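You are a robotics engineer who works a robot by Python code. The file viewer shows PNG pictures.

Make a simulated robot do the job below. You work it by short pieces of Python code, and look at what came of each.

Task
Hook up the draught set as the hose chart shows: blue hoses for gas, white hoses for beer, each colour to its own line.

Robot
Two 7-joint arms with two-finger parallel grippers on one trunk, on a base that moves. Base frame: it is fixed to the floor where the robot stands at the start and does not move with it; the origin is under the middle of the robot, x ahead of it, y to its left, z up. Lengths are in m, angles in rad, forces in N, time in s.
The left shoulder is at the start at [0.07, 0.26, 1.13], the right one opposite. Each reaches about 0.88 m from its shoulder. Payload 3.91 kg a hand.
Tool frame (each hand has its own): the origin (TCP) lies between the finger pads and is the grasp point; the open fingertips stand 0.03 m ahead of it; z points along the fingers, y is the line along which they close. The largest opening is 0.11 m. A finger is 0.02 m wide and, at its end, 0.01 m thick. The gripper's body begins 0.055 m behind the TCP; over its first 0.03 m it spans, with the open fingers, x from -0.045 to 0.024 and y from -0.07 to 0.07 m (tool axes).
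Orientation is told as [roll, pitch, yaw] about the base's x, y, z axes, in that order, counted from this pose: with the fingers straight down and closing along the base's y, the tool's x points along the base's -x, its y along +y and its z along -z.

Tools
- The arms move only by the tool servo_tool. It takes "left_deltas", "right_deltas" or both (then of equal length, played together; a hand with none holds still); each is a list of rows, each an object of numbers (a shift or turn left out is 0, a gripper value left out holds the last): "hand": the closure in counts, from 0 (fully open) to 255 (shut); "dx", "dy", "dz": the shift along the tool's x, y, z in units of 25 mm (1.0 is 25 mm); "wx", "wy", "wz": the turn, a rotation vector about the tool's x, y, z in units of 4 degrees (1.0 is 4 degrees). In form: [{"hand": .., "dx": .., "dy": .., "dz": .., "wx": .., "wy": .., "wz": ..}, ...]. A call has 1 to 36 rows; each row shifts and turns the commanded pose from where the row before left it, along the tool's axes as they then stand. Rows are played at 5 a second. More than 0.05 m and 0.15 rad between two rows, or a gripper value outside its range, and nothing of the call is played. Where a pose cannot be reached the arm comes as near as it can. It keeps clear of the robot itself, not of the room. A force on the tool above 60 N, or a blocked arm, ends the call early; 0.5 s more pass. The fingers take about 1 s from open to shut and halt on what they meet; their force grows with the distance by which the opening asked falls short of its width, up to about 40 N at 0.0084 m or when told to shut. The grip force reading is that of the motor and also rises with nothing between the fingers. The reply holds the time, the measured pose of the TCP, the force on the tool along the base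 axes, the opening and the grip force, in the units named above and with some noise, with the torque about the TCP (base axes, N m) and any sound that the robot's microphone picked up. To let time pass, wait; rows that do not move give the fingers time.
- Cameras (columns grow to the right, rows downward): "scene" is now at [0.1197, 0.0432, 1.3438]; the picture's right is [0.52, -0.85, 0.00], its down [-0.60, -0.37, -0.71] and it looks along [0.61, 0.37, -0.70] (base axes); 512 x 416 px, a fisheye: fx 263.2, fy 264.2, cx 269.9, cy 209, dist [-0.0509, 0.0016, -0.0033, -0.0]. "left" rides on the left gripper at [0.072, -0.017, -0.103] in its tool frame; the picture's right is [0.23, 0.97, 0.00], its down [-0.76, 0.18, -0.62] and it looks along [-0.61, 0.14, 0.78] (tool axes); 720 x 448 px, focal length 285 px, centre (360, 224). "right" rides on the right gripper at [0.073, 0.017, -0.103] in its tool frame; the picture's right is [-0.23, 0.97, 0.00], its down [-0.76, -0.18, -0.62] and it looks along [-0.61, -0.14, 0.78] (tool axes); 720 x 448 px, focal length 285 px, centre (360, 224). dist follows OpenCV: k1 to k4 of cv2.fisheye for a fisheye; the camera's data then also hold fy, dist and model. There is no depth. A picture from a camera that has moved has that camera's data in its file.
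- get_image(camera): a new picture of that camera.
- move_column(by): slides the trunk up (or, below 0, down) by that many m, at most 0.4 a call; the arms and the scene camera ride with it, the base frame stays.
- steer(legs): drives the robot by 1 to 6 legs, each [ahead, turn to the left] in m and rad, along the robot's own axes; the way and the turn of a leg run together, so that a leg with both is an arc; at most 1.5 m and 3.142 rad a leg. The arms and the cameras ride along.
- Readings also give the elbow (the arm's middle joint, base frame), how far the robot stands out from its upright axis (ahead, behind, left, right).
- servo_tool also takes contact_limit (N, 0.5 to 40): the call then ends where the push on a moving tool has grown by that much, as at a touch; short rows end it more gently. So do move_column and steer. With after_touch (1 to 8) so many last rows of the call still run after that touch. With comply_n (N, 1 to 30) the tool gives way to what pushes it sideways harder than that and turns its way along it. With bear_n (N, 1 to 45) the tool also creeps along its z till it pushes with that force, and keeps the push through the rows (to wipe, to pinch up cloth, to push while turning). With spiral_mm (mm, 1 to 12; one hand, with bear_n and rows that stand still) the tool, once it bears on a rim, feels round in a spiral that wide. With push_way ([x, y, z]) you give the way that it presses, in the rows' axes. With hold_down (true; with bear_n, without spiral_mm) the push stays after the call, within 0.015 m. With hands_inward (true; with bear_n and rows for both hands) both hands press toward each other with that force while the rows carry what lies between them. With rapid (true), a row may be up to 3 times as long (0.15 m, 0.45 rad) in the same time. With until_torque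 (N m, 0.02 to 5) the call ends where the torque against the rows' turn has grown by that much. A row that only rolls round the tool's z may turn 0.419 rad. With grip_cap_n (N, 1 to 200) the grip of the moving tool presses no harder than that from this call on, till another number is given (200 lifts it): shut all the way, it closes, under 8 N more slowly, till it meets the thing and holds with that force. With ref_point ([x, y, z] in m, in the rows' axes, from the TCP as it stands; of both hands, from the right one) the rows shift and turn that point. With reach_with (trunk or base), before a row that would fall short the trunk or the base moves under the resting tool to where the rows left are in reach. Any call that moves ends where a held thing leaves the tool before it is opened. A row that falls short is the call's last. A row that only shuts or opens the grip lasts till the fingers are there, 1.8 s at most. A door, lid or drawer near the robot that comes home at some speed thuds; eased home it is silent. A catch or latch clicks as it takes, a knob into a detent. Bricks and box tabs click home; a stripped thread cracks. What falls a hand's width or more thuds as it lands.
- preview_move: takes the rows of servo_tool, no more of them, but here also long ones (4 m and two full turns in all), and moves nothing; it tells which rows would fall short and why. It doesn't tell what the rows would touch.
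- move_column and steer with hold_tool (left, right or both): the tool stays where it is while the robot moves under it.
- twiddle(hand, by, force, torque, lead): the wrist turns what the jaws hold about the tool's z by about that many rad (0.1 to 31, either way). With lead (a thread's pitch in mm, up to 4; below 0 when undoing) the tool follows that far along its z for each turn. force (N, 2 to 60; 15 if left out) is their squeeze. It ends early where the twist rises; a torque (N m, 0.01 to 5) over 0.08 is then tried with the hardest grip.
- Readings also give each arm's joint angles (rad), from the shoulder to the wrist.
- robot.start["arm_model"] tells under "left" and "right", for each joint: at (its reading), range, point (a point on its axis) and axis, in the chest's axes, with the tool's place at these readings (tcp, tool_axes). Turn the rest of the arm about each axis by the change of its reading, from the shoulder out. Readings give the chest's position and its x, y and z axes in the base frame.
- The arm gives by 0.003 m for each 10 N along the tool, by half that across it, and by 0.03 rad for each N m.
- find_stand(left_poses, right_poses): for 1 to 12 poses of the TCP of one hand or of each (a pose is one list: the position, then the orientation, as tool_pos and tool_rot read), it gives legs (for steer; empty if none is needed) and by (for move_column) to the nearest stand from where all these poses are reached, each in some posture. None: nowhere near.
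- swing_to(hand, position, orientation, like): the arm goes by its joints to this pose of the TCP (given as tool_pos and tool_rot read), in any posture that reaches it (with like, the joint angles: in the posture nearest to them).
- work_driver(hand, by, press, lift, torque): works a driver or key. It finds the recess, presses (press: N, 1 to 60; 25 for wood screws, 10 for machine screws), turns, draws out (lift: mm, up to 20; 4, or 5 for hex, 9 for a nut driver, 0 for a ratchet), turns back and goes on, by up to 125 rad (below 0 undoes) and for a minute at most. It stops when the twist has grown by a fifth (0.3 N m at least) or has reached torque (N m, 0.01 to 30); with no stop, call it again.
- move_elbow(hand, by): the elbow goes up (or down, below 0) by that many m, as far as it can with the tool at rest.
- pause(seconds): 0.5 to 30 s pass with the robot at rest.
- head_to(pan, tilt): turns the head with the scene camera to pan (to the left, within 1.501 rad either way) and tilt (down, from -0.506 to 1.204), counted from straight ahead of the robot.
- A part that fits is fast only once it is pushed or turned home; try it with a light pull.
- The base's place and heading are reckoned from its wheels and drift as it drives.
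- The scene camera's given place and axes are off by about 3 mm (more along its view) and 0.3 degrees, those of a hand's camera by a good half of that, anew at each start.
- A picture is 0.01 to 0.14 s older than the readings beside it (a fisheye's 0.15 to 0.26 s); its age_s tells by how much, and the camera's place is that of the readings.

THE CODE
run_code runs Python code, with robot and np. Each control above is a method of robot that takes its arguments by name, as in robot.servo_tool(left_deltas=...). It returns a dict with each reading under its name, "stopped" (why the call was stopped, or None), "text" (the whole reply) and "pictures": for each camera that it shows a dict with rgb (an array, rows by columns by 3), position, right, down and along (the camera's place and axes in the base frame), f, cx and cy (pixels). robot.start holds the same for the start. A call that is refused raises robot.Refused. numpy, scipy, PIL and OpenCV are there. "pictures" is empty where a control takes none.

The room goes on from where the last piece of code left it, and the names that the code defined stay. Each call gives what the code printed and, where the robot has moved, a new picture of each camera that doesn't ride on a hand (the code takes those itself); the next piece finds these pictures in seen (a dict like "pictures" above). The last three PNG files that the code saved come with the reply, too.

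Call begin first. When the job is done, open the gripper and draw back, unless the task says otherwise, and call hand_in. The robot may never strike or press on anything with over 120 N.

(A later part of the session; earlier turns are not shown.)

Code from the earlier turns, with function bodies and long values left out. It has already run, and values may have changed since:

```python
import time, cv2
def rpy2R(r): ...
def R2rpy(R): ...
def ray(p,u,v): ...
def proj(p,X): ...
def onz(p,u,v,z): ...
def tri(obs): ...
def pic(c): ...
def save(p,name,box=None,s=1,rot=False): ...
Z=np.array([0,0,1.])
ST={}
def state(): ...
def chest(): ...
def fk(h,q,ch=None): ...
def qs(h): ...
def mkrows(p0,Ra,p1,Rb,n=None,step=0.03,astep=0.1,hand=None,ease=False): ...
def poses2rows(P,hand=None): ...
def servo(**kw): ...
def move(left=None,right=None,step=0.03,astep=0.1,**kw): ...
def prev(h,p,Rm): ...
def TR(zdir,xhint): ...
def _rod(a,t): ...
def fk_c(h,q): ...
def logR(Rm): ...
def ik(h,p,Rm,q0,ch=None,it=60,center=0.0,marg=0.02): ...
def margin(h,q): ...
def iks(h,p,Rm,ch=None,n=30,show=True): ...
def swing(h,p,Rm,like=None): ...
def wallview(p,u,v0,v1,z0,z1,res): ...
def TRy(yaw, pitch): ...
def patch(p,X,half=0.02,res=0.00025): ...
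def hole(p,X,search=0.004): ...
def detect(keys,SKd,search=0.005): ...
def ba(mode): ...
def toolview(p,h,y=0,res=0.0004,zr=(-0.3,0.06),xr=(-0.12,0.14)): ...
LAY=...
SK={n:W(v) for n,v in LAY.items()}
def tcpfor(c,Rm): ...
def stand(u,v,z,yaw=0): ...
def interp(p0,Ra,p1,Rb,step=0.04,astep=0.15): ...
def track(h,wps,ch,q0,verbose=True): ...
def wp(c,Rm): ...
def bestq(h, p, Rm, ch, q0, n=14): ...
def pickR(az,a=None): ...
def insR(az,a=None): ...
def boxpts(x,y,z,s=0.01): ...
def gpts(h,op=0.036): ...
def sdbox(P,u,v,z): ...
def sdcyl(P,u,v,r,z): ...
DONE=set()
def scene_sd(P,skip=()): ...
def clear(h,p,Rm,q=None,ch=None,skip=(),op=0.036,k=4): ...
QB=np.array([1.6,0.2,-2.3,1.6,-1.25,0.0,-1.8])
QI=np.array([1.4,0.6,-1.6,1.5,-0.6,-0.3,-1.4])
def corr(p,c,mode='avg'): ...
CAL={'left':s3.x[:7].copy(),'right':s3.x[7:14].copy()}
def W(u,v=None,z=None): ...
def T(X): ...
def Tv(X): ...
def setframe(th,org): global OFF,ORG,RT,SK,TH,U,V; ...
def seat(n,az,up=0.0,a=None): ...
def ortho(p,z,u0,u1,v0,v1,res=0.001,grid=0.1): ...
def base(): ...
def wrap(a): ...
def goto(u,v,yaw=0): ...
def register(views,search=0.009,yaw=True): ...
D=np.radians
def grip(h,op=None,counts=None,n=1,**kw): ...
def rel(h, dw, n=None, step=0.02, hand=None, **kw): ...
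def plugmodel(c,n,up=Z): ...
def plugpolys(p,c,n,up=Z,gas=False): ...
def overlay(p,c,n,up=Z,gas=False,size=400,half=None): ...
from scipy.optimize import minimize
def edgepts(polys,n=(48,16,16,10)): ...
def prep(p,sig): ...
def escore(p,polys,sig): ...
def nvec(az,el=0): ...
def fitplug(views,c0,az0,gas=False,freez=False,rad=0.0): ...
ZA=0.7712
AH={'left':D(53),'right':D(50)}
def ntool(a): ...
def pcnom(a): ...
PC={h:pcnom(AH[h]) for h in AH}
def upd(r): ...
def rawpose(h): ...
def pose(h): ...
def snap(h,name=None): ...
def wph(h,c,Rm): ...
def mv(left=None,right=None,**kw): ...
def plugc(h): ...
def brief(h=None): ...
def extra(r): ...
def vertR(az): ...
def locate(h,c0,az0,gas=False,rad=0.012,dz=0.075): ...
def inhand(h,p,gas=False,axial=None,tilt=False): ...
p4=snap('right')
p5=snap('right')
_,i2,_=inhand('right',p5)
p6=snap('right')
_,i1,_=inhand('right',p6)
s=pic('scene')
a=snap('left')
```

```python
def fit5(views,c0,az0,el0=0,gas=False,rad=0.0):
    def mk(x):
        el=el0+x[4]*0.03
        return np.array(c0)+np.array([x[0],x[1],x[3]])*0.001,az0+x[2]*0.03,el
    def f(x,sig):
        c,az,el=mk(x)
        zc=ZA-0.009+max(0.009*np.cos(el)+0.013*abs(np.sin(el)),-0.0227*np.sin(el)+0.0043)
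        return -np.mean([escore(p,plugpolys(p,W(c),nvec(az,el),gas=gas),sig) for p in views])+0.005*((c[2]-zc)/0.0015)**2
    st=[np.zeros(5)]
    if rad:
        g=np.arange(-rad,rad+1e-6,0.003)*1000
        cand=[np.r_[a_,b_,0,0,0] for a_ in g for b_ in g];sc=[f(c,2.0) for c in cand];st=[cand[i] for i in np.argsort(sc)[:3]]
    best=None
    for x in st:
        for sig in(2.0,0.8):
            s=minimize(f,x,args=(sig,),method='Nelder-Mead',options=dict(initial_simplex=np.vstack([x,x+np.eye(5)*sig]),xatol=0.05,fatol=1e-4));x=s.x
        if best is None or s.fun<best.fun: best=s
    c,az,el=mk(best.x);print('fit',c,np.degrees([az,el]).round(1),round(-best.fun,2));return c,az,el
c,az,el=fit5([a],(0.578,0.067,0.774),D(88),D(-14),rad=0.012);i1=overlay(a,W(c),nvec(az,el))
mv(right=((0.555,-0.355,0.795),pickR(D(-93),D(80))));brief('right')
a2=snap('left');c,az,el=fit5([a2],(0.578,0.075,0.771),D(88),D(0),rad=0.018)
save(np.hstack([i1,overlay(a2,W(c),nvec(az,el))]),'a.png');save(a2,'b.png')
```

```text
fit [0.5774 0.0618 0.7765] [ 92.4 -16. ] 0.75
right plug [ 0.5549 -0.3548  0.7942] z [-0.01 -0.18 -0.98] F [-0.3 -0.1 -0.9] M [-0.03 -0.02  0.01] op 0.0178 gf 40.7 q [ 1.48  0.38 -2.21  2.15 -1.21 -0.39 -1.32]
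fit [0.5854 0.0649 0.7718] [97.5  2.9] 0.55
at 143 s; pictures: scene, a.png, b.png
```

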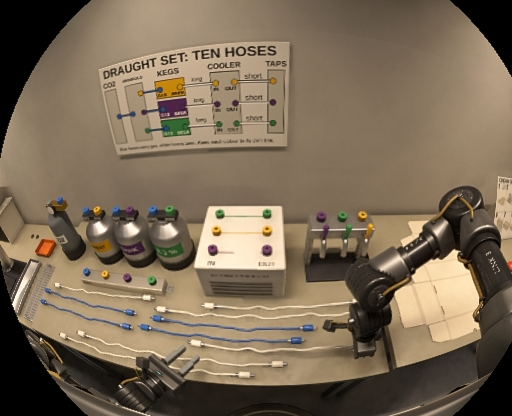

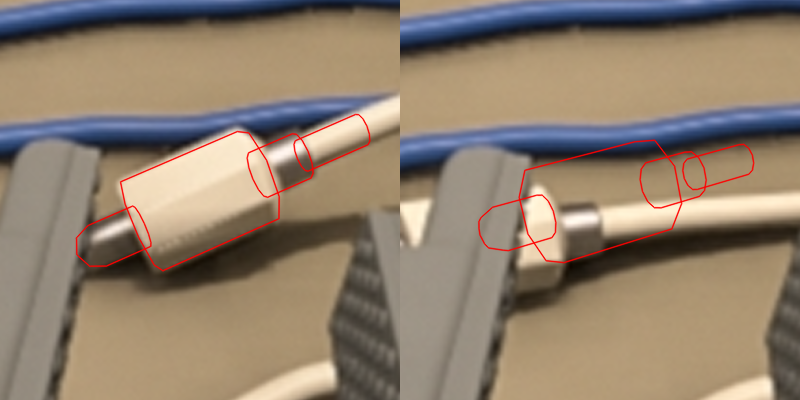

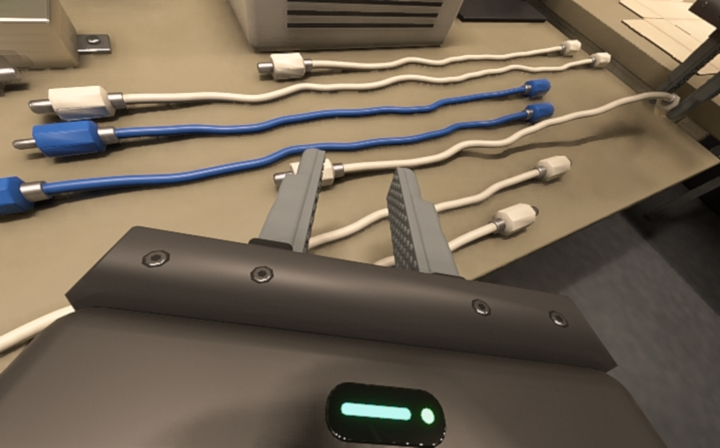

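```python
mv(left=((0.58,0.12,0.87),insR(D(-70),D(45))))
def approach(h,c0,az0,gas=False,rad=0.012):
    PC[h]=pcnom(AH[h])
    p,c,az=locate(h,c0,az0,gas,rad)
    mv(**{h:(c+[0,0,0.028],pickR(az,AH[h]))});p2=snap(h)
    c,az,sc=fitplug([p,p2],c,az,gas,freez=True);print('both',c,np.degrees(az).round(1),round(sc,2));brief(h)
    return [p,p2],c,az
vs,c,az=approach('left',(0.575,0.09),D(90))
save(np.hstack([overlay(q,W(c),nvec(az)) for q in vs]),'a.png')
```

```text
plug [0.582  0.0926 0.7712] 86.0 0.72
both [0.5818 0.0931 0.7692] 86.4 0.65
left plug [0.5815 0.0908 0.7994] z [ 0.04  0.6  -0.8 ] F [-0.9 -0.6  0.8] M [0.03 0.03 0.02] op 0.0359 gf 0.1 q [ 1.52 -0.18 -2.43  1.83 -1.36 -0.04 -1.2 ]
at 150 s; pictures: scene, a.png
```

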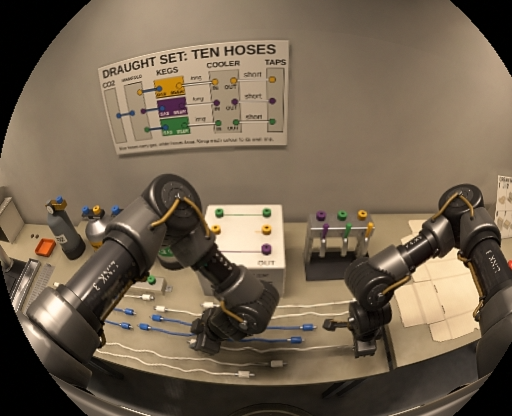

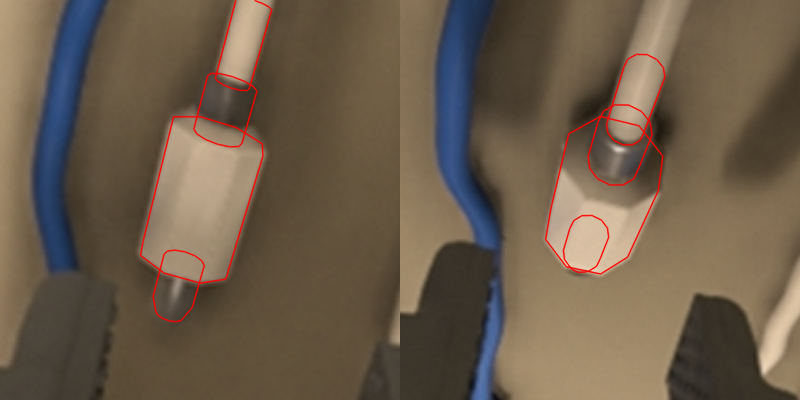

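```python
ZA=0.7698;ZT=0.7608
def tvec(a): return np.array([-np.cos(a),0,-np.sin(a)])
def take(h,c,az,gas=False,op=None,shift=(0,0),el=0.0):
    if op: grip(h,op)
    r=mv(**{h:([c[0]+shift[0],c[1]+shift[1],ZA+0.0005],pickR(az,AH[h]))},step=0.005,contact_limit=3)
    if r['stopped']: brief(h)
    grip(h,counts=255);brief(h)
    rel(h,(0,0,0.012));p=snap(h);cc,im,x=inhand(h,p,gas)
    PC[h]=pcnom(AH[h])+tvec(AH[h])*x[0]*0.001
    return im
i1=take('left',c,az,op=0.028,shift=(-0.0015,0));save(i1,'a.png')
```

```text
>> ["stopped in row 6 (left hand): the force on the tool changed by as much as was asked; the commanded pose now lies on the row's line, as far along as the tool got"]
left plug [0.5791 0.0937 0.7699] z [ 0.04  0.6  -0.8 ] F [-1.1 -0.5  1.2] M [-0.04  0.01 -0.01] op 0.0277 gf 0.2 q [ 1.45 -0.19 -2.47  1.75 -1.34 -0.07 -1.23]
left plug [0.5794 0.0935 0.7699] z [ 0.04  0.6  -0.8 ] F [ 0.7 -0.1  0.3] M [ 0.   -0.02  0.01] op 0.0178 gf 39.8 q [ 1.45 -0.19 -2.47  1.75 -1.34 -0.07 -1.23]
left in hand: up,side mm, tilt [-0.65  1.12] 0.49
at 154 s; pictures: scene, a.png
```

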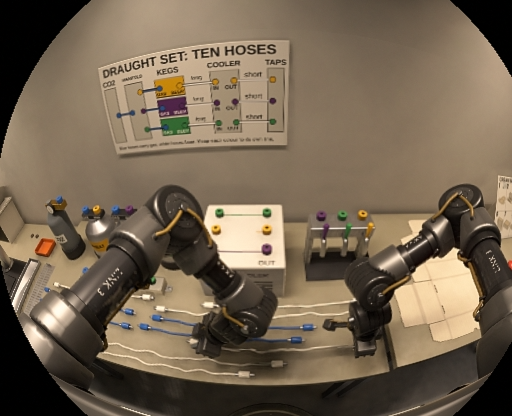

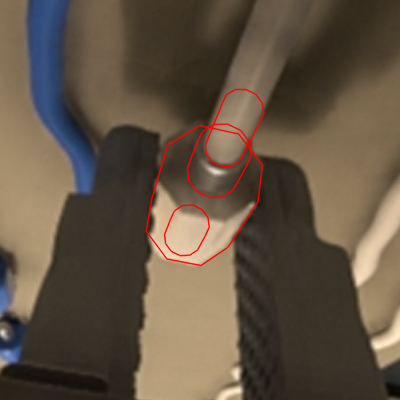

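```python
aL,aR=AH['left'],AH['right']
mv(left=((0.59,0.08,0.84),vertR(D(88))),right=((0.58,-0.34,0.84),vertR(D(-92))));brief()
mv(left=((0.63,0.0,0.93),insR(D(-85),aL)),right=((0.63,-0.29,0.93),insR(D(85),aR)));brief()
mv(left=((0.68,-0.04,1.04),insR(D(-65),aL)),right=((0.68,-0.29,1.04),insR(D(65),aR)));brief()
a=snap('left');b=snap('right');save(np.vstack([a['rgb'],b['rgb']]),'a.png')
save(pic('scene'),'b.png',box=(130,130,450,370),s=3)
```

```text
left plug [0.5898 0.0809 0.84  ] z [-0. -0. -1.] F [ 0.2 -0.3 -0.7] M [0.   0.01 0.  ] op 0.0178 gf 40.1 q [ 1.63  0.42 -2.2   2.15 -1.02 -0.27 -1.54]
right plug [ 0.5805 -0.3402  0.8411] z [-0.  0. -1.] F [ 1.1 -0.1  0.2] M [ 0.01  0.01 -0.03] op 0.0178 gf 39.6 q [ 1.57  0.54 -2.11  2.21 -1.12 -0.31 -1.5 ]
  !!  right off by 0.0031 0.003
left plug [ 0.6311 -0.0011  0.9305] z [ 0.07 -0.8  -0.6 ] F [-0.7  0.2 -0.2] M [ 0.05  0.04 -0.02] op 0.0178 gf 39.2 q [ 1.4   0.92 -1.92  2.12 -0.34  0.05 -2.04]
right plug [ 0.6297 -0.2887  0.9272] z [ 0.07  0.76 -0.64] F [ 0.3  0.2 -0.3] M [-0.02 -0.02 -0.01] op 0.0178 gf 40.0 q [ 1.39  1.06 -1.85  2.11 -0.47  0.13 -2.1 ]
  !!  left off by 0.0033 0.008
left plug [ 0.6769 -0.0395  1.0387] z [ 0.33 -0.73 -0.6 ] F [ 0.5  0.4 -0.7] M [ 0.01 -0.01 -0.04] op 0.0178 gf 40.2 q [ 1.63  0.82 -1.84  2.29 -0.44 -0.31 -1.49]
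right plug [ 0.6785 -0.2882  1.04  ] z [ 0.33  0.7  -0.64] F [-0.1 -0.2 -0.5] M [-0.01 -0.02 -0.01] op 0.0178 gf 39.9 q [ 1.6   1.09 -1.74  2.28 -0.57 -0.09 -1.61]
at 161 s; pictures: scene, a.png, b.png
```

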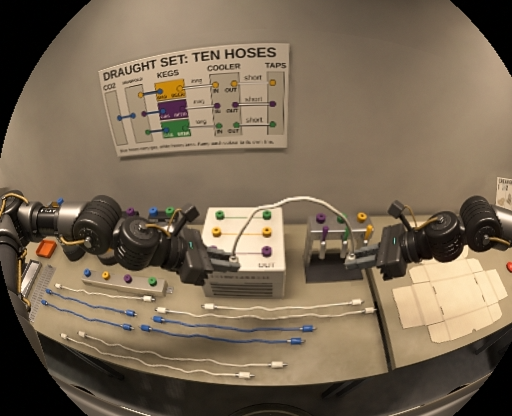

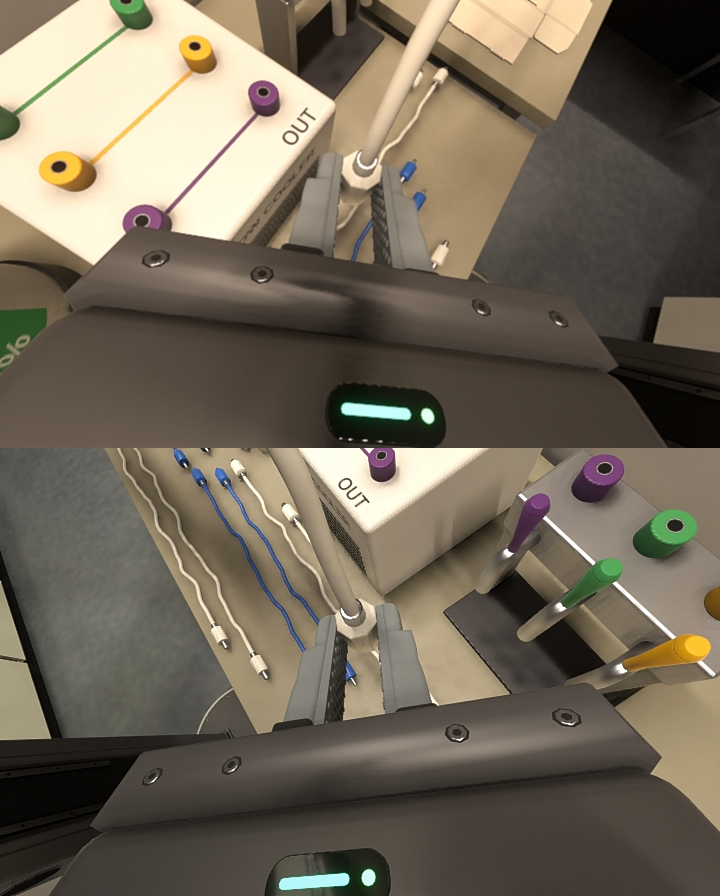

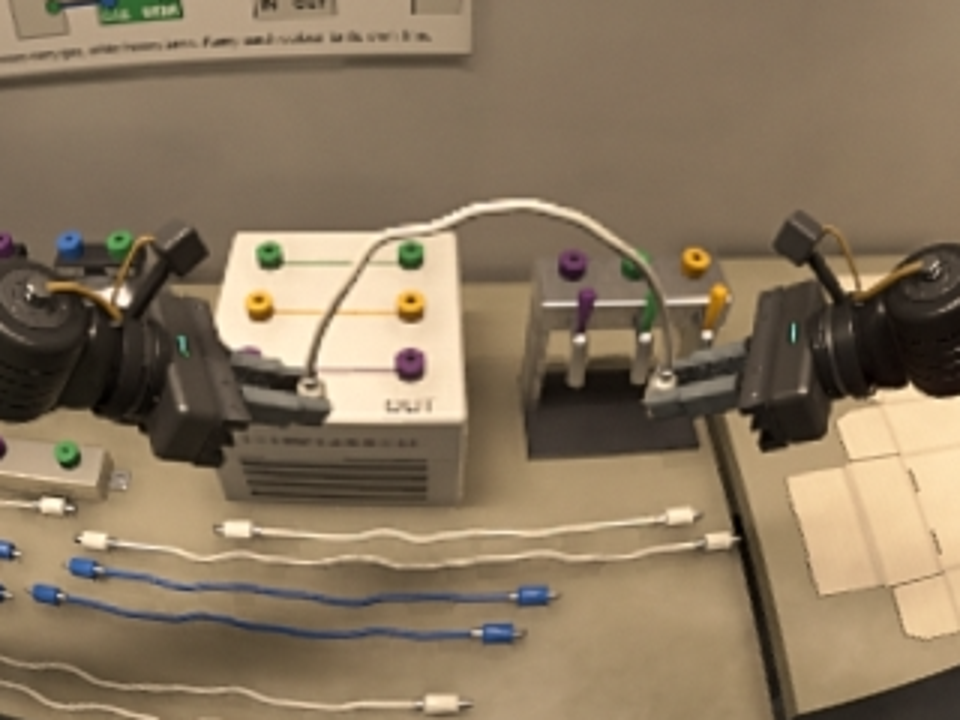

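```python
def hov(n,az,h,back=0.0,up=0.02,side=0.0):
    d=np.array([np.cos(az),np.sin(az),0]);s=np.array([-d[1],d[0],0])
    return (np.array(LAY[n])+[0,0,0.027+up]-back*d+side*s,insR(az,AH[h]))
def held(h,p,gas=False):
    tp,tR=p['est'];a=AH[h];return overlay(p,tp+tR@PC[h],tR@ntool(a),tR@tvec(a),gas)
def sockerr(p,ns=None):
    out={}
    for n,X in SK.items():
        if n in DONE or (ns and n not in ns):continue
        hh=hole(p,X,0.006)
        if hh: out[n]=(Tv(hh[3]-X)[:2]*1000).round(1)
    return out
mv(left=hov('oP',D(-65),'left',0.03,0.05,-0.02),right=hov('tP',D(80),'right',0.03,0.06,0.02))
mv(left=hov('oP',D(-65),'left',0.025,0.015,-0.025),right=hov('tP',D(80),'right',0.025,0.03,0.025));brief()
a=snap('left');b=snap('right');print(sockerr(a),sockerr(b))
save(np.vstack([a['rgb'],b['rgb']]),'a.png');save(np.hstack([held('left',a),held('right',b)]),'b.png')
```

```text
!!  left off by 0.0034 0.002
left plug [ 0.7703 -0.0958  0.9804] z [ 0.34 -0.72 -0.6 ] F [-0.3  0.2 -0.6] M [-0.02  0.02  0.02] op 0.0178 gf 40.2 q [ 1.48  0.59 -1.82  1.87 -0.37 -0.2  -1.62]
right plug [ 0.8773 -0.2871  1.0243] z [ 0.13  0.75 -0.65] F [-0.3 -0.1  0. ] M [ 0.01 -0.04 -0.01] op 0.0178 gf 39.3 q [ 1.6   0.64 -1.79  1.24 -0.66  0.64 -2.08]
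{'iY': array([-2.5, -1. ]), 'oG': array([-1.8,  0.5]), 'oY': array([-1.3,  0.2])} {'oG': array([-0.5, -0. ]), 'oY': array([-0. ,  0.5]), 'oP': array([-0., -0.])}
at 166 s; pictures: scene, a.png, b.png
```

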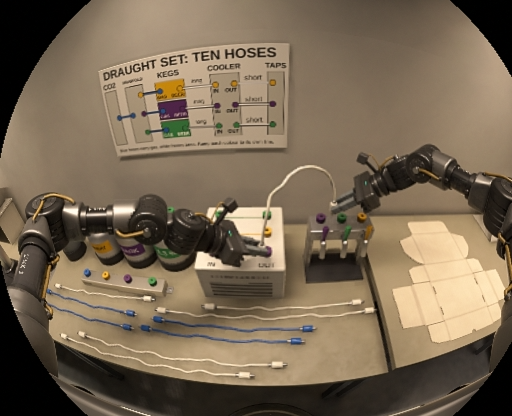

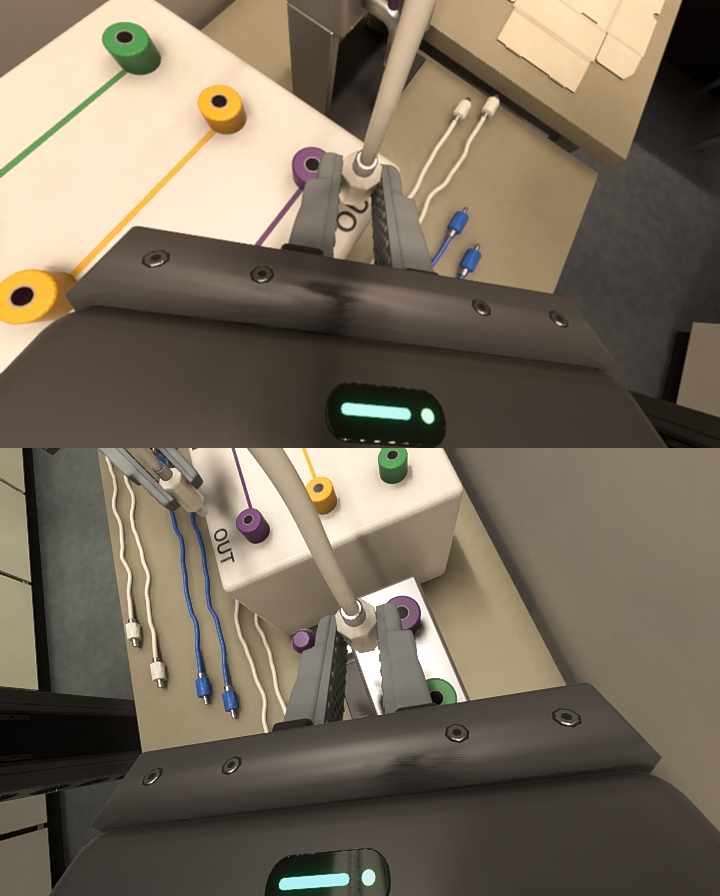

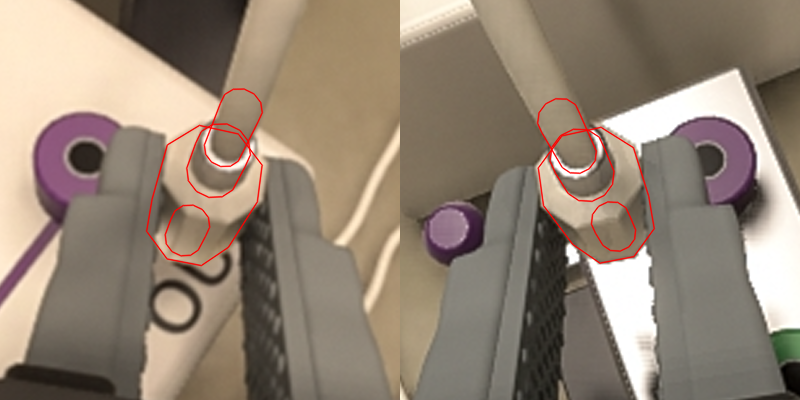

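```python
CAL['left'][0]-=0.0012
def handerr(h,p,n,maxd=0.2):
    # where the hand's own camera sees the sockets near n, against the map
    e=sockerr(p);w=[];v=[]
    for k,x in e.items():
        d=np.linalg.norm(np.array(LAY[k])-LAY[n]);dz=p['position'][2]-SK[k][2]
        if d<maxd: w.append(1/(0.05+d)**2);v.append(x)
    return np.average(v,axis=0,weights=w)/1000 if v else np.zeros(2),e
a=snap('left');e,ee=handerr('left',a,'oP');print(e,ee)
c,Rm=hov('oP',D(-65),'left',0,0.004);mv(left=(c+[*e,0],Rm))
a=snap('left');e,ee=handerr('left',a,'oP');print(e,ee);brief('left')
b=snap('right');s=pic('scene')
def crop(p,X,half,size=400):
    uv=proj(p,X);s=size/(2*half);M=np.array([[s,0,size/2-s*uv[0]],[0,s,size/2-s*uv[1]]])
    return cv2.warpAffine(p['rgb'],M,(size,size),flags=cv2.INTER_CUBIC)
def other(h,p,gas=False):
    tp,tR=pose(h);a=AH[h];return overlay(p,tp+tR@PC[h],tR@ntool(a),tR@tvec(a),gas)
save(np.hstack([other('left',b),crop(b,SK['oP'],40),crop(a,SK['oP'],60)]),'a.png')
```

```text
[-0.0006  0.0006] {'iY': array([-1.5, -0.5]), 'oG': array([-1. ,  1.2]), 'oY': array([-0.2,  0.7])}
[0.0004 0.0001] {'oG': array([0.2, 0.2]), 'oY': array([ 0.5, -0. ])}
left plug [ 0.8051 -0.1062  0.9696] z [ 0.34 -0.73 -0.6 ] F [ 0.5  0.3 -0.1] M [0.03 0.   0.  ] op 0.0178 gf 40.1 q [ 1.45  0.53 -1.81  1.71 -0.36 -0.11 -1.66]
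at 167 s; pictures: scene, a.png
```

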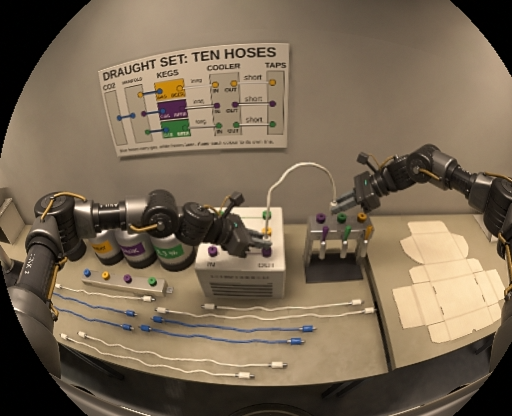

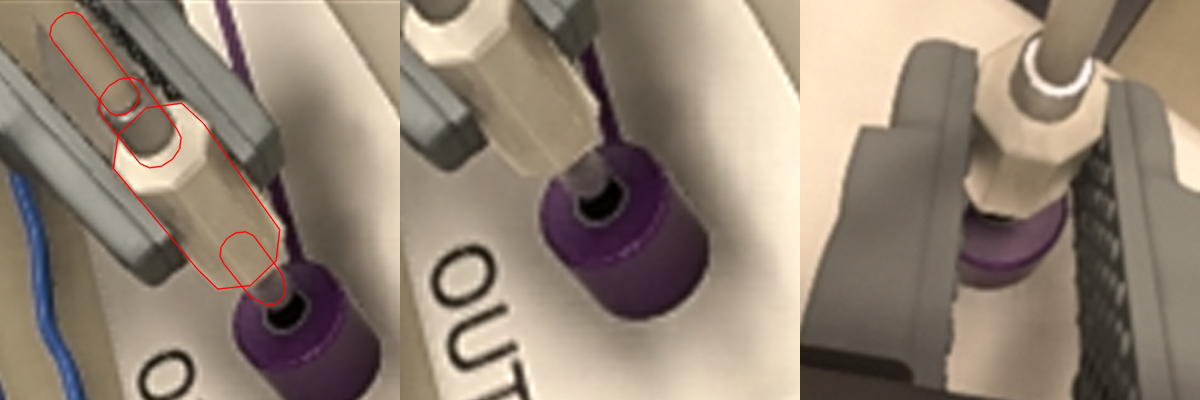

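```python
r=rel('left',(0,0,-0.021),n=14,contact_limit=6);brief('left')
b=snap('right');a=snap('left');brief('left')
save(np.hstack([other('left',b),crop(b,SK['oP'],40),crop(a,SK['oP'],60)]),'a.png')
```

```text
>> ["stopped in row 11 (left hand): the force on the tool changed by as much as was asked; the commanded pose now lies on the row's line, as far along as the tool got"]
left plug [ 0.8033 -0.1058  0.9567] z [ 0.33 -0.73 -0.6 ] F [-0.4 -2.9 -0.4] M [-0.08 -0.03  0.02] op 0.0178 gf 40.3 q [ 1.43  0.52 -1.81  1.7  -0.34 -0.11 -1.68]
left plug [ 0.8036 -0.1058  0.9571] z [ 0.33 -0.73 -0.6 ] F [-0.4 -2.9 -0.4] M [-0.08 -0.03  0.02] op 0.0178 gf 40.3 q [ 1.43  0.52 -1.81  1.7  -0.34 -0.11 -1.68]
at 169 s; pictures: scene, a.png
```

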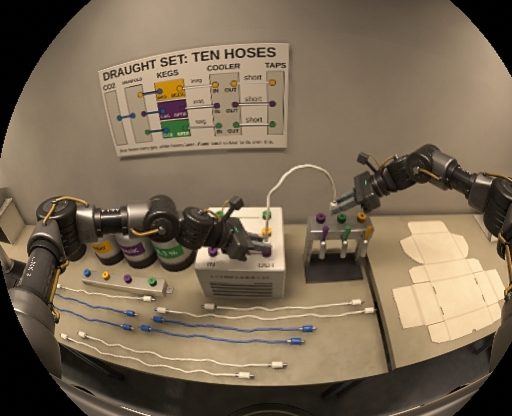

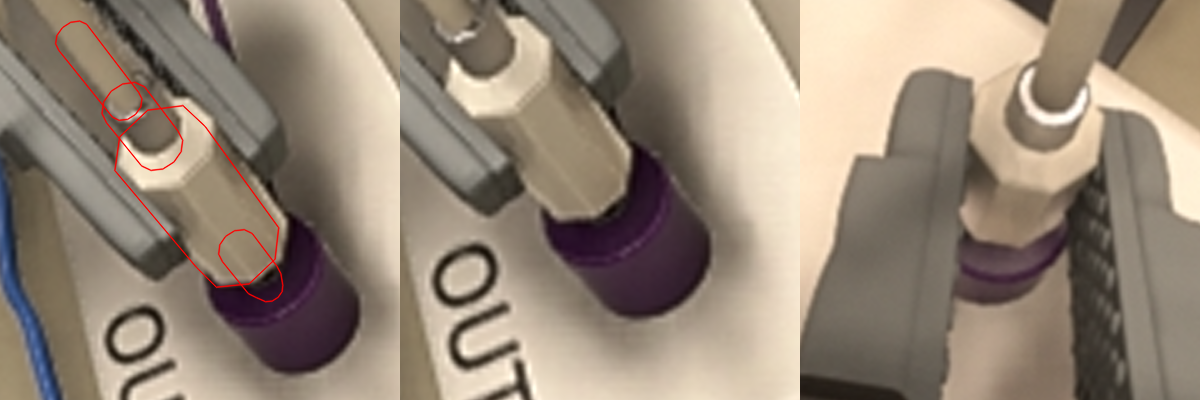

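```python
r=rel('left',(0,0,-0.012),n=16,contact_limit=20);brief('left')
b=snap('right');a=snap('left');brief('left')
save(np.hstack([other('left',b),crop(b,SK['oP'],40),held('left',a)]),'a.png')
```

```text
>> ['heard: snap']
left plug [ 0.8043 -0.1048  0.9528] z [ 0.34 -0.74 -0.59] F [-2.  -2.8  9.5] M [-0.32 -0.05 -0.07] op 0.0178 gf 40.3 q [ 1.41  0.53 -1.81  1.69 -0.32 -0.1  -1.7 ]
left plug [ 0.8037 -0.1049  0.9521] z [ 0.34 -0.74 -0.59] F [-2.  -2.8  9.5] M [-0.32 -0.05 -0.07] op 0.0178 gf 40.3 q [ 1.41  0.53 -1.81  1.69 -0.32 -0.1  -1.7 ]
at 173 s; pictures: scene, a.png
```

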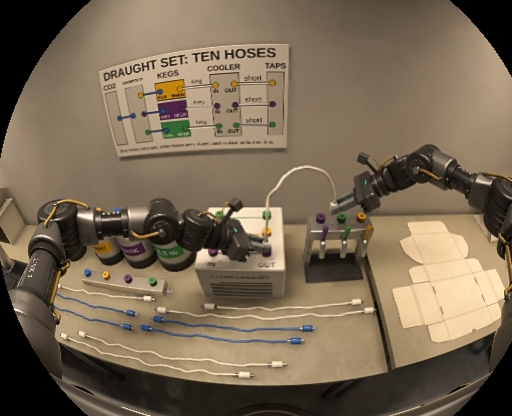

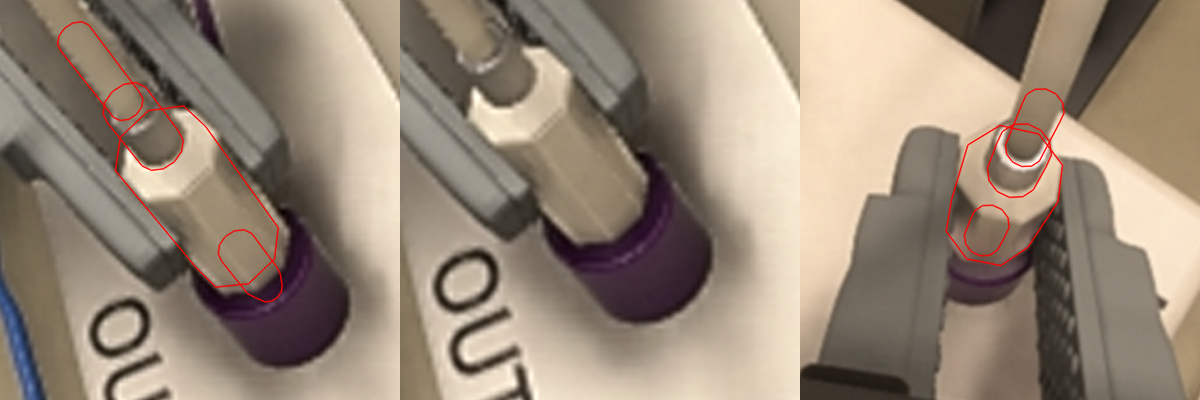

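```python
def F(h): return Tv(ST[h+'_force'])
for i in range(6):
    rel('left',(0,0,0.002),n=2);upd(robot.pause(seconds=0.5));print(plugc('left'),F('left').round(1))
    if F('left')[2]<-3: break
```

```text
[ 0.8043 -0.1048  0.9527] [-2.1 -2.1  8. ]
[ 0.8043 -0.105   0.9526] [-0.5 -2.2  2. ]
[ 0.8043 -0.105   0.9527] [ 0.3 -3.1  1.1]
[ 0.8043 -0.1051  0.9527] [ 0.5 -3.4 -1.4]
[ 0.8045 -0.1051  0.9527] [ 1.  -3.8 -5.4]
at 178 s; pictures: scene
```

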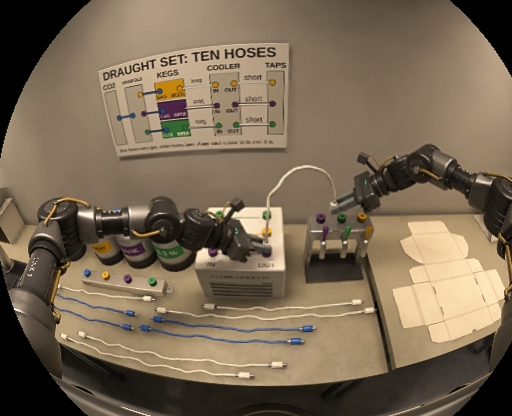

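```python
def release(h,n,back=0.06,op=0.032):
    grip(h,op);DONE.add(n)
    p,Rm=pose(h);move(**{h:(p-back*Rm[:,2],Rm)},step=0.015)
rel('left',(0,0,-0.003),n=2);print(F('left'))
release('left','oP')
def center(h,n,az,up=0.004,it=2):
    e=np.zeros(2)
    c,Rm=hov(n,az,h,0,up)
    for i in range(it):
        mv(**{h:(c+[*e,0],Rm)});p=snap(h);e,ee=handerr(h,p,n,0.3)
        err=plugc(h)[:2]-(c[:2]+e);print(' cam',(e*1000).round(1),len(ee),'resid',(err*1000).round(1))
        if np.linalg.norm(err)<0.0007:return p
    rel(h,(*(-err),0),n=1);return snap(h)
mv(right=hov('tP',D(85),'right',0.035,0.03,0.0));b=snap('right');print(sockerr(b));print(clear('right',*wph('right',*hov('tP',D(85),'right',0,-0.015)),skip=('tP',),op=0.018))
b=center('right','tP',D(85));brief('right')
a=snap('left');s=pic('scene')
save(np.hstack([crop(s,SK['tP'],40),crop(a,SK['tP'],40),crop(b,SK['tP'],60)]),'a.png');save(a,'b.png')
```

```text
[ 0.9061 -3.7509 -0.1   ]
{}
[(0.02, 'body', 'handleG'), (0.022, 'fing', 'tapbar'), (0.03, 'fing', 'tG'), (0.031, 'fing', 'handleP')]
 cam [-0.8  0. ] 1 resid [0.  1.1]
 cam [-0.5 -1.2] 1 resid [0.3 0.3]
right plug [ 0.9068 -0.2669  0.9974] z [ 0.07  0.77 -0.64] F [ 0.6  1.1 -1.1] M [ 0.   -0.02  0.  ] op 0.0178 gf 39.6 q [ 1.57  0.45 -1.88  0.92 -0.63  0.85 -2.19]
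at 184 s; pictures: scene, a.png, b.png
```

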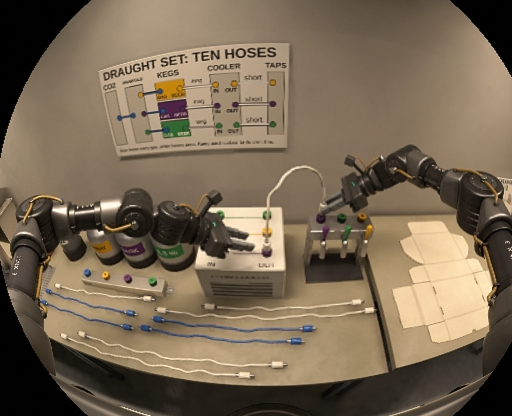

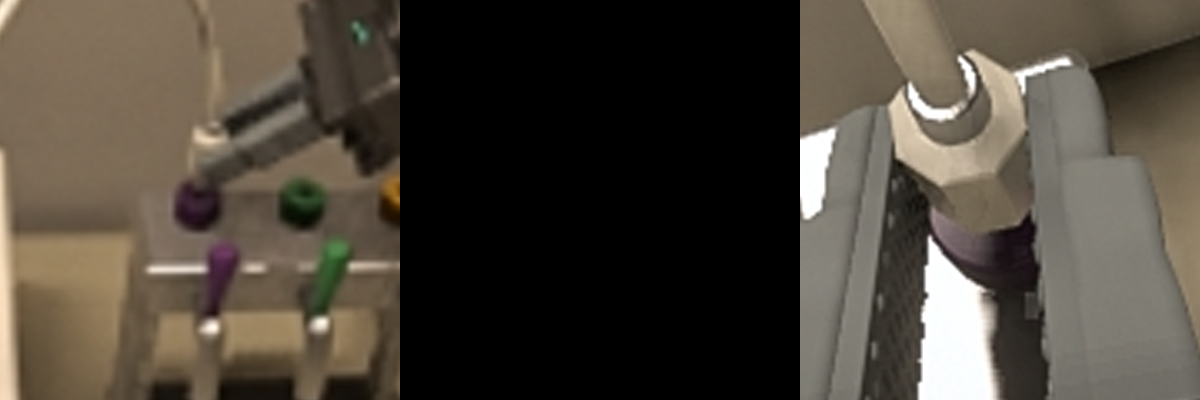

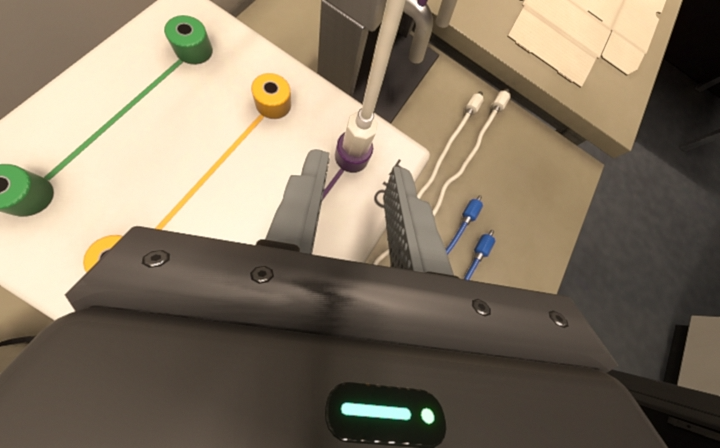

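```python
def gap(h,n): return plugc(h)[2]-LAY[n][2]-0.013
def push(h,n):
    g=gap(h,n)
    r=rel(h,(0,0,-(g+0.0075)),n=16,contact_limit=22);print(' push gap',round(gap(h,n)*1000,1),F(h).round(1))
    return 'snap' in r['text'] or 'click' in r['text']
def insert(h,n):
    r=rel(h,(0,0,-(gap(h,n)+0.001)),n=14,contact_limit=6);print(' first gap',round(gap(h,n)*1000,1),F(h).round(1),plugc(h))
    if 'snap' in r['text']: return True
    if gap(h,n)>0.0095: print('NOT IN');return False
    return push(h,n)
def pulltest(h,n):
    z0=plugc(h)[2]
    fz=F(h)[2];rel(h,(0,0,max(0.002,0.0006*fz)),n=3)
    for i in range(6):
        rel(h,(0,0,0.002),n=2);upd(robot.pause(seconds=0.5))
        if F(h)[2]<-3.0 or plugc(h)[2]-z0>0.004: break
    ok=F(h)[2]<-3.0 and plugc(h)[2]-z0<0.003
    print(' pull',F(h).round(1),'rise',round((plugc(h)[2]-z0)*1000,1),'gap',round(gap(h,n)*1000,1),'OK' if ok else 'LOOSE')
    if ok: rel(h,(0,0,0.0005*F(h)[2]),n=2)
    return ok
ok=insert('right','tP')
if ok and pulltest('right','tP'): release('right','tP')
brief('right');b=snap('right');s=pic('scene')
save(np.hstack([crop(s,SK['tP'],50),crop(b,SK['tP'],60)]),'a.png')
```

```text
>> ["stopped in row 9 (right hand): the force on the tool changed by as much as was asked; the commanded pose now lies on the row's line, as far along as the tool got"]
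 first gap 12.5 [0.4 0.3 0.2] [ 0.9061 -0.2679  0.9925]
NOT IN
right plug [ 0.9061 -0.2679  0.9925] z [ 0.07  0.77 -0.64] F [0.4 0.3 0.2] M [ 0.02 -0.01 -0.01] op 0.0178 gf 39.7 q [ 1.56  0.46 -1.88  0.92 -0.62  0.85 -2.2 ]
at 186 s; pictures: scene, a.png
```

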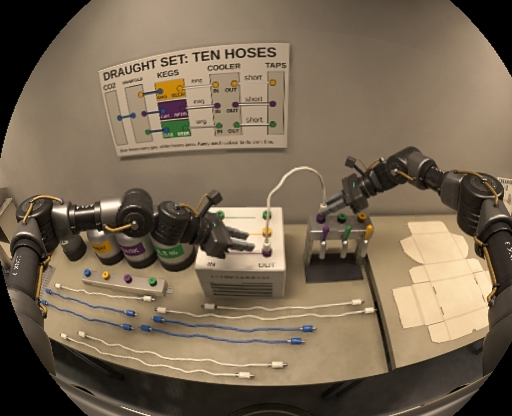

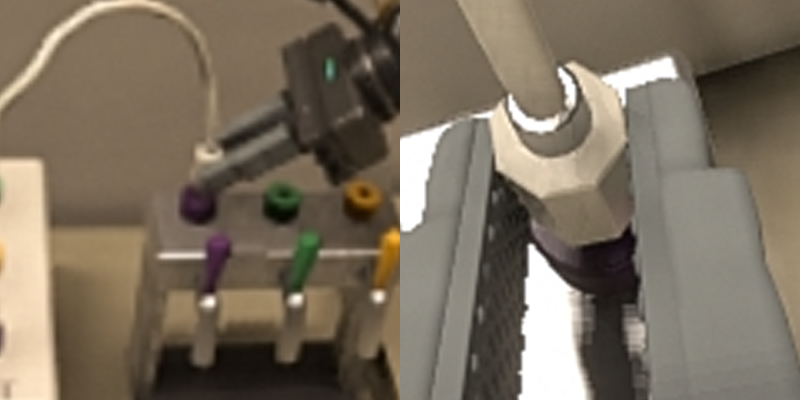

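```python
def spiral(h,n,bear=14,mm=4):
    p,Rm=pose(h);way=Rm.T@(-Z);c0=plugc(h)
    r=servo(**{h+'_deltas':[dict(dz=0)]*6},bear_n=bear,spiral_mm=mm,push_way=[float(x) for x in way])
    print(' spiral gap',round(gap(h,n)*1000,1),'moved',((plugc(h)-c0)*1000).round(1),F(h).round(1),'vs map',((plugc(h)-LAY[n])[:2]*1000).round(1));return r
r=spiral('right','tP')
b=snap('right');s=pic('scene');brief('right')
save(np.hstack([crop(s,SK['tP'],50),held('right',b)]),'a.png')
```

```text
>> ['the right tool went since the first touch: [0.0008, 0.0002, -0.0101]', 'stopped in row 6 (right hand): it sank and bears again, or is held from two sides; the commanded pose is now the measured one']
 spiral gap 4.5 moved [-1.4  1.6 -8.2] [-1.6 -2.   3.1] vs map [-2.5 -0.2]
right plug [ 0.9049 -0.2658  0.9844] z [ 0.06  0.8  -0.6 ] F [-1.6 -2.   3.1] M [0.07 0.07 0.08] op 0.0178 gf 40.4 q [ 1.52  0.45 -1.87  0.87 -0.58  0.9  -2.2 ]
at 190 s; pictures: scene, a.png
```

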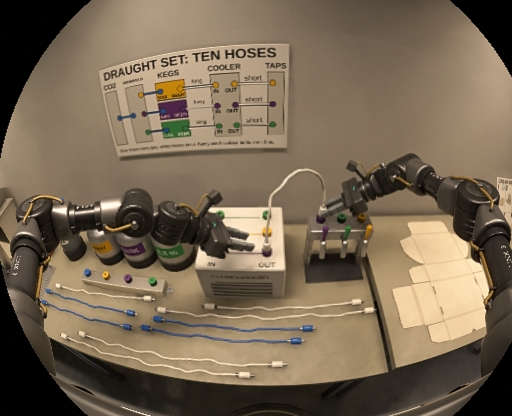

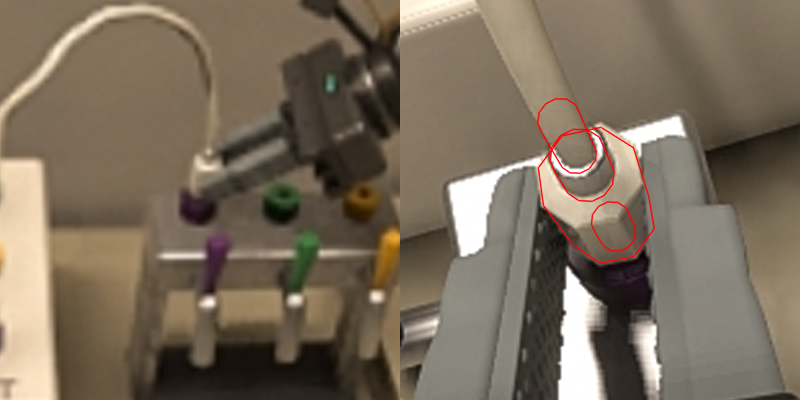

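```python
def straighten(h,n,az):
    p,Rm=pose(h);tip=PC[h]+0.022*ntool(AH[h]);X=p+Rm@tip;R2=insR(az,AH[h])
    move(**{h:(X-R2@tip,R2)},astep=0.02);print(' straight',F(h).round(1),Tv(ST[h+'_moment']).round(2),round(gap(h,n)*1000,1))
straighten('right','tP',D(85))
ok=push('right','tP');brief('right')
```

```text
straight [-2.1 -2.5  3. ] [0.04 0.12 0.06] 3.9
  >> ['heard: snap']
 push gap 1.1 [-1.7 -2.7 13.9]
right plug [ 0.9058 -0.266   0.9811] z [ 0.07  0.77 -0.64] F [-1.7 -2.7 13.9] M [0.23 0.09 0.07] op 0.0178 gf 39.7 q [ 1.53  0.44 -1.89  0.89 -0.59  0.85 -2.2 ]
at 195 s; pictures: scene
```

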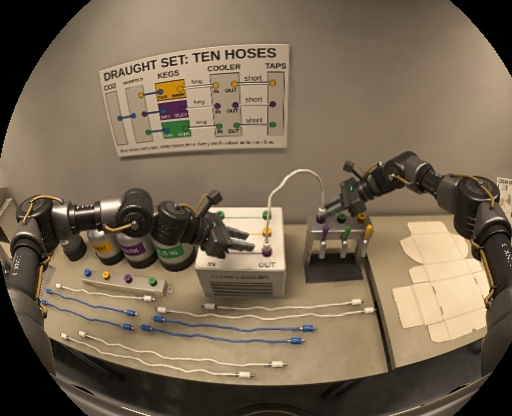

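```python
if pulltest('right','tP'):
    release('right','tP')
    mv(right=((0.86,-0.40,1.08),insR(D(70),AH['right'])))
    b=snap('right');print(sockerr(b))
    mv(left=((0.66,0.02,1.03),insR(D(-60),AH['left'])),right=((0.70,-0.40,1.06),insR(D(50),AH['right'])))
a=snap('left');b=snap('right');print(sockerr(a),sockerr(b));save(np.vstack([a['rgb'],b['rgb']]),'a.png')
```

```text
pull [-3.  -0.7 -6.8] rise -0.9 gap 0.2 OK
  !!  right off by 0.0033 0.006
{'oY': array([-0. ,  0.2]), 'tG': array([-0.8,  1.5])}
{'iG': array([-2.5,  0.5]), 'iY': array([-2. ,  0.2]), 'iP': array([-1.8,  0. ])} {'tY': array([-1. ,  0.5])}
at 205 s; pictures: scene, a.png
```

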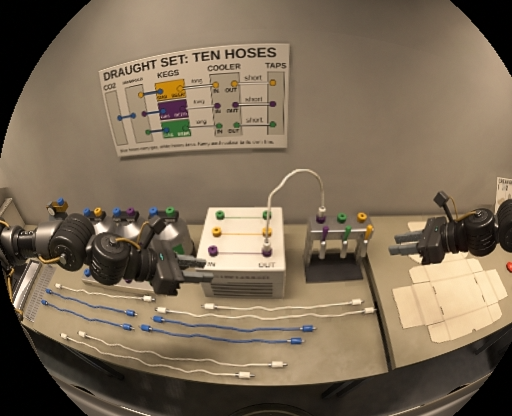

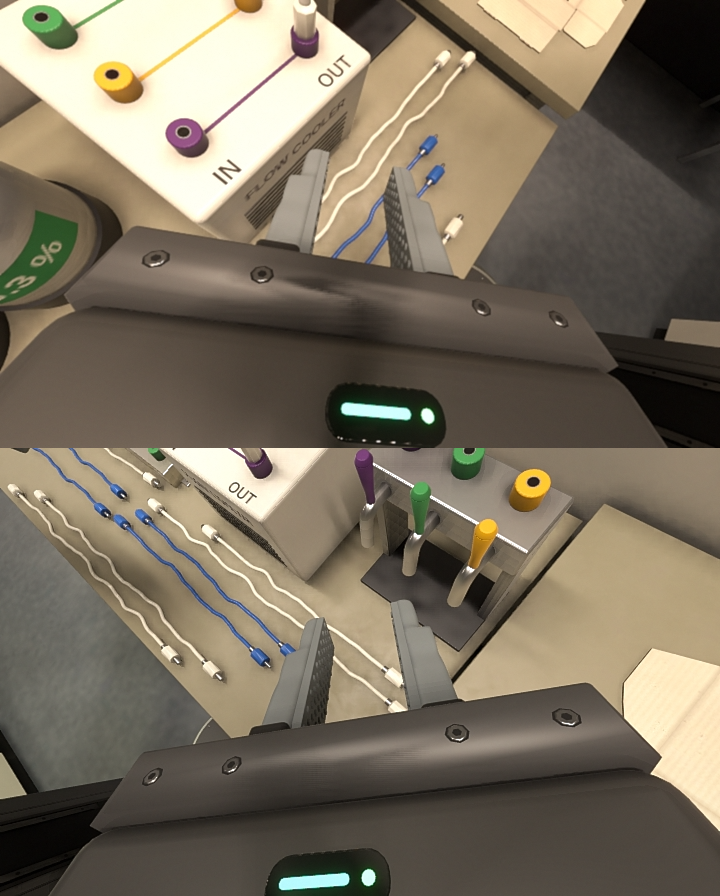

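```python
ch=chest()
for h,c,Rm,q0 in(('left',(0.714,0.072,ZA),insR(D(-90),D(45)),QI),('right',(0.724,-0.387,ZA),pickR(D(-90),AH['right']),QB),('right',(0.724,-0.387,ZA+0.075),vertR(D(-90)),QB)):
    PC[h]=pcnom(AH[h]);p,Rm=wph(h,c,Rm);m,q=bestq(h,p,Rm,ch,q0);print(h,round(m,2),q.round(2),clear(h,p,Rm,q,ch,op=0.03,k=5))
mv(left=((0.66,0.12,0.93),insR(D(-85),D(45))),right=((0.66,-0.40,0.93),insR(D(80),D(30))))
mv(left=((0.695,0.115,0.83),insR(D(-90),D(45))))
a=snap('left');cl,azl,sc=fitplug([a],(0.714,0.072,ZA),D(90),rad=0.012);print(cl,np.degrees(azl),sc)
mv(right=((0.68,-0.39,0.87),vertR(D(-90))))
b=snap('right');cr,azr,sc=fitplug([b],(0.724,-0.387,ZA),D(-90),rad=0.012);print(cr,np.degrees(azr),sc)
save(np.hstack([overlay(a,W(cl),nvec(azl),half=70),overlay(b,W(cr),nvec(azr),half=70)]),'a.png')
save(np.hstack([ortho(a,ZT,0.64,0.80,-0.02,0.16,0.0004,0.02),ortho(b,ZT,0.66,0.82,-0.46,-0.28,0.0004,0.02)]),'b.png')
```

```text
left 0.6 [ 1.19  0.72 -1.94  1.41 -0.4   0.42 -2.4 ] [(0.0, 'fing', 'table'), (0.001, 'fing', 'cooler'), (0.001, 'cam', 'cooler'), (0.02, 'body', 'cooler'), (0.035, 'body', 'table')]
right 0.09 [ 1.38 -0.07 -2.45  1.13 -1.38 -0.02 -1.83] [(-0.002, 'fing', 'table'), (0.021, 'body', 'handleG'), (0.026, 'body', 'handleP'), (0.034, 'w5', 'cooler'), (0.036, 'cam', 'table')]
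right 0.42 [ 1.61  0.55 -2.12  1.67 -1.04 -0.02 -2.03] [(0.021, 'body', 'handleY'), (0.03, 'body', 'handleG'), (0.058, 'fing', 'handleY'), (0.058, 'cam', 'handleG'), (0.06, 'cam', 'handleP')]
  !!  left off by 0.0033 0.001
[0.7123 0.0698 0.7698] 89.64064401267319 0.5175671908162633
[ 0.7218 -0.3846  0.7698] -89.052425951991 0.7044243676855654
Traceback (most recent call last):
  File "code54", line 11, in <module>
    save(np.hstack([ortho(a,ZT,0.64,0.80,-0.02,0.16,0.0004,0.02),ortho(b,ZT,0.66,0.82,-0.46,-0.28,0.0004,0.02)]),'b.png')
         ~~~~~~~~~^^^^^^^^^^^^^^^^^^^^^^^^^^^^^^^^^^^^^^^^^^^^^^^^^^^^^^^^^^^^^^^^^^^^^^^^^^^^^^^^^^^^^^^^^^^^^^
ValueError: all the input array dimensions except for the concatenation axis must match exactly, but along dimension 0, the array at index 0 has size 401 and the array at index 1 has size 400
at 211 s; pictures: scene, a.png
```

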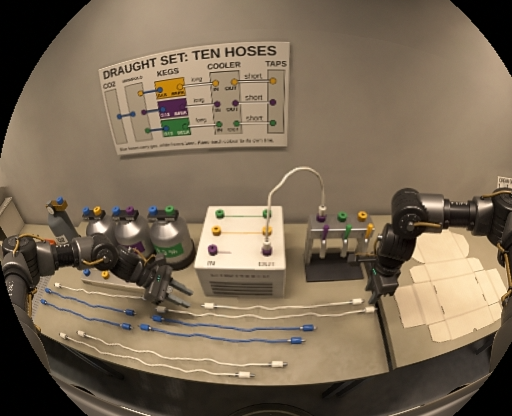

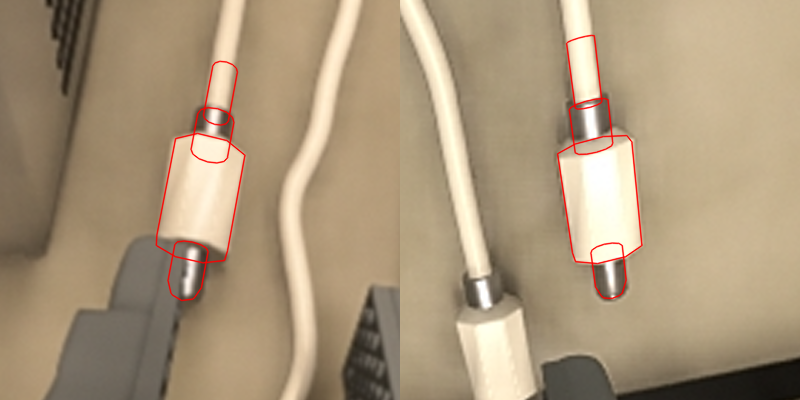

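```python
def hcat(ims):
    H=max(i.shape[0] for i in ims);return np.hstack([np.pad(i,((0,H-i.shape[0]),(0,0),(0,0))) for i in ims])
Rl=insR(D(-83),D(52));p,Rm=wph('left',(cl[0],cl[1]+0.004,ZA+0.0065),Rl);print(clear('left',p,Rm,op=0.028,k=5))
grip('left',0.028);grip('right',0.03)
mv(right=((0.69,cr[1],0.81),pickR(azr,AH['right'])));mv(right=(cr+[0,0,0.028],pickR(azr,AH['right'])));b2=snap('right')
cr,azr,sc=fitplug([b,b2],cr,azr,freez=True);print(cr,np.degrees(azr),sc)
def take(h,c,az,gas=False,op=None,shift=(0,0),lift=0.012):
    if op: grip(h,op)
    r=mv(**{h:([c[0]+shift[0],c[1]+shift[1],ZA+0.0012],pickR(az,AH[h]))},step=0.005,contact_limit=4)
    if r['stopped']: brief(h)
    assert plugc(h)[2]<ZA+0.004,'stopped high'
    grip(h,counts=255);brief(h)
    rel(h,(0,0,lift));p=snap(h);cc,im,x=inhand(h,p,gas)
    PC[h]=pcnom(AH[h])+tvec(AH[h])*x[0]*0.001
    return im
i1=take('right',cr,azr,lift=0.006)
mv(left=((cl[0]-0.002,cl[1]+0.02,ZA+0.035),Rl));a2=snap('left');cl,azl,sc=fitplug([a,a2],cl,azl);print(cl,np.degrees(azl),sc)
save(hcat([i1,overlay(a2,W(cl),nvec(azl),half=70),ortho(a2,ZT,0.64,0.80,-0.02,0.16,0.0004,0.02)]),'a.png')
```

```text
[(0.006, 'fing', 'cooler'), (0.006, 'fing', 'table'), (0.023, 'cam', 'cooler'), (0.031, 'body', 'table'), (0.035, 'body', 'cooler')]
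  !!  right off by 0.0031 0.005
[ 0.7212 -0.384   0.7712] -89.21482766096551 0.5633322293066072
right plug [ 0.721  -0.3846  0.7711] z [ 0.01 -0.64 -0.77] F [ 0.5 -0.6  0.7] M [-0.02 -0.02  0.03] op 0.0176 gf 40.1 q [ 1.42 -0.09 -2.52  1.19 -1.31  0.03 -1.78]
right in hand: up,side mm, tilt [-1.18 -0.42] 0.55
[0.7125 0.069  0.7698] 90.12993953300092 0.5243901930811119
at 220 s; pictures: scene, a.png
```

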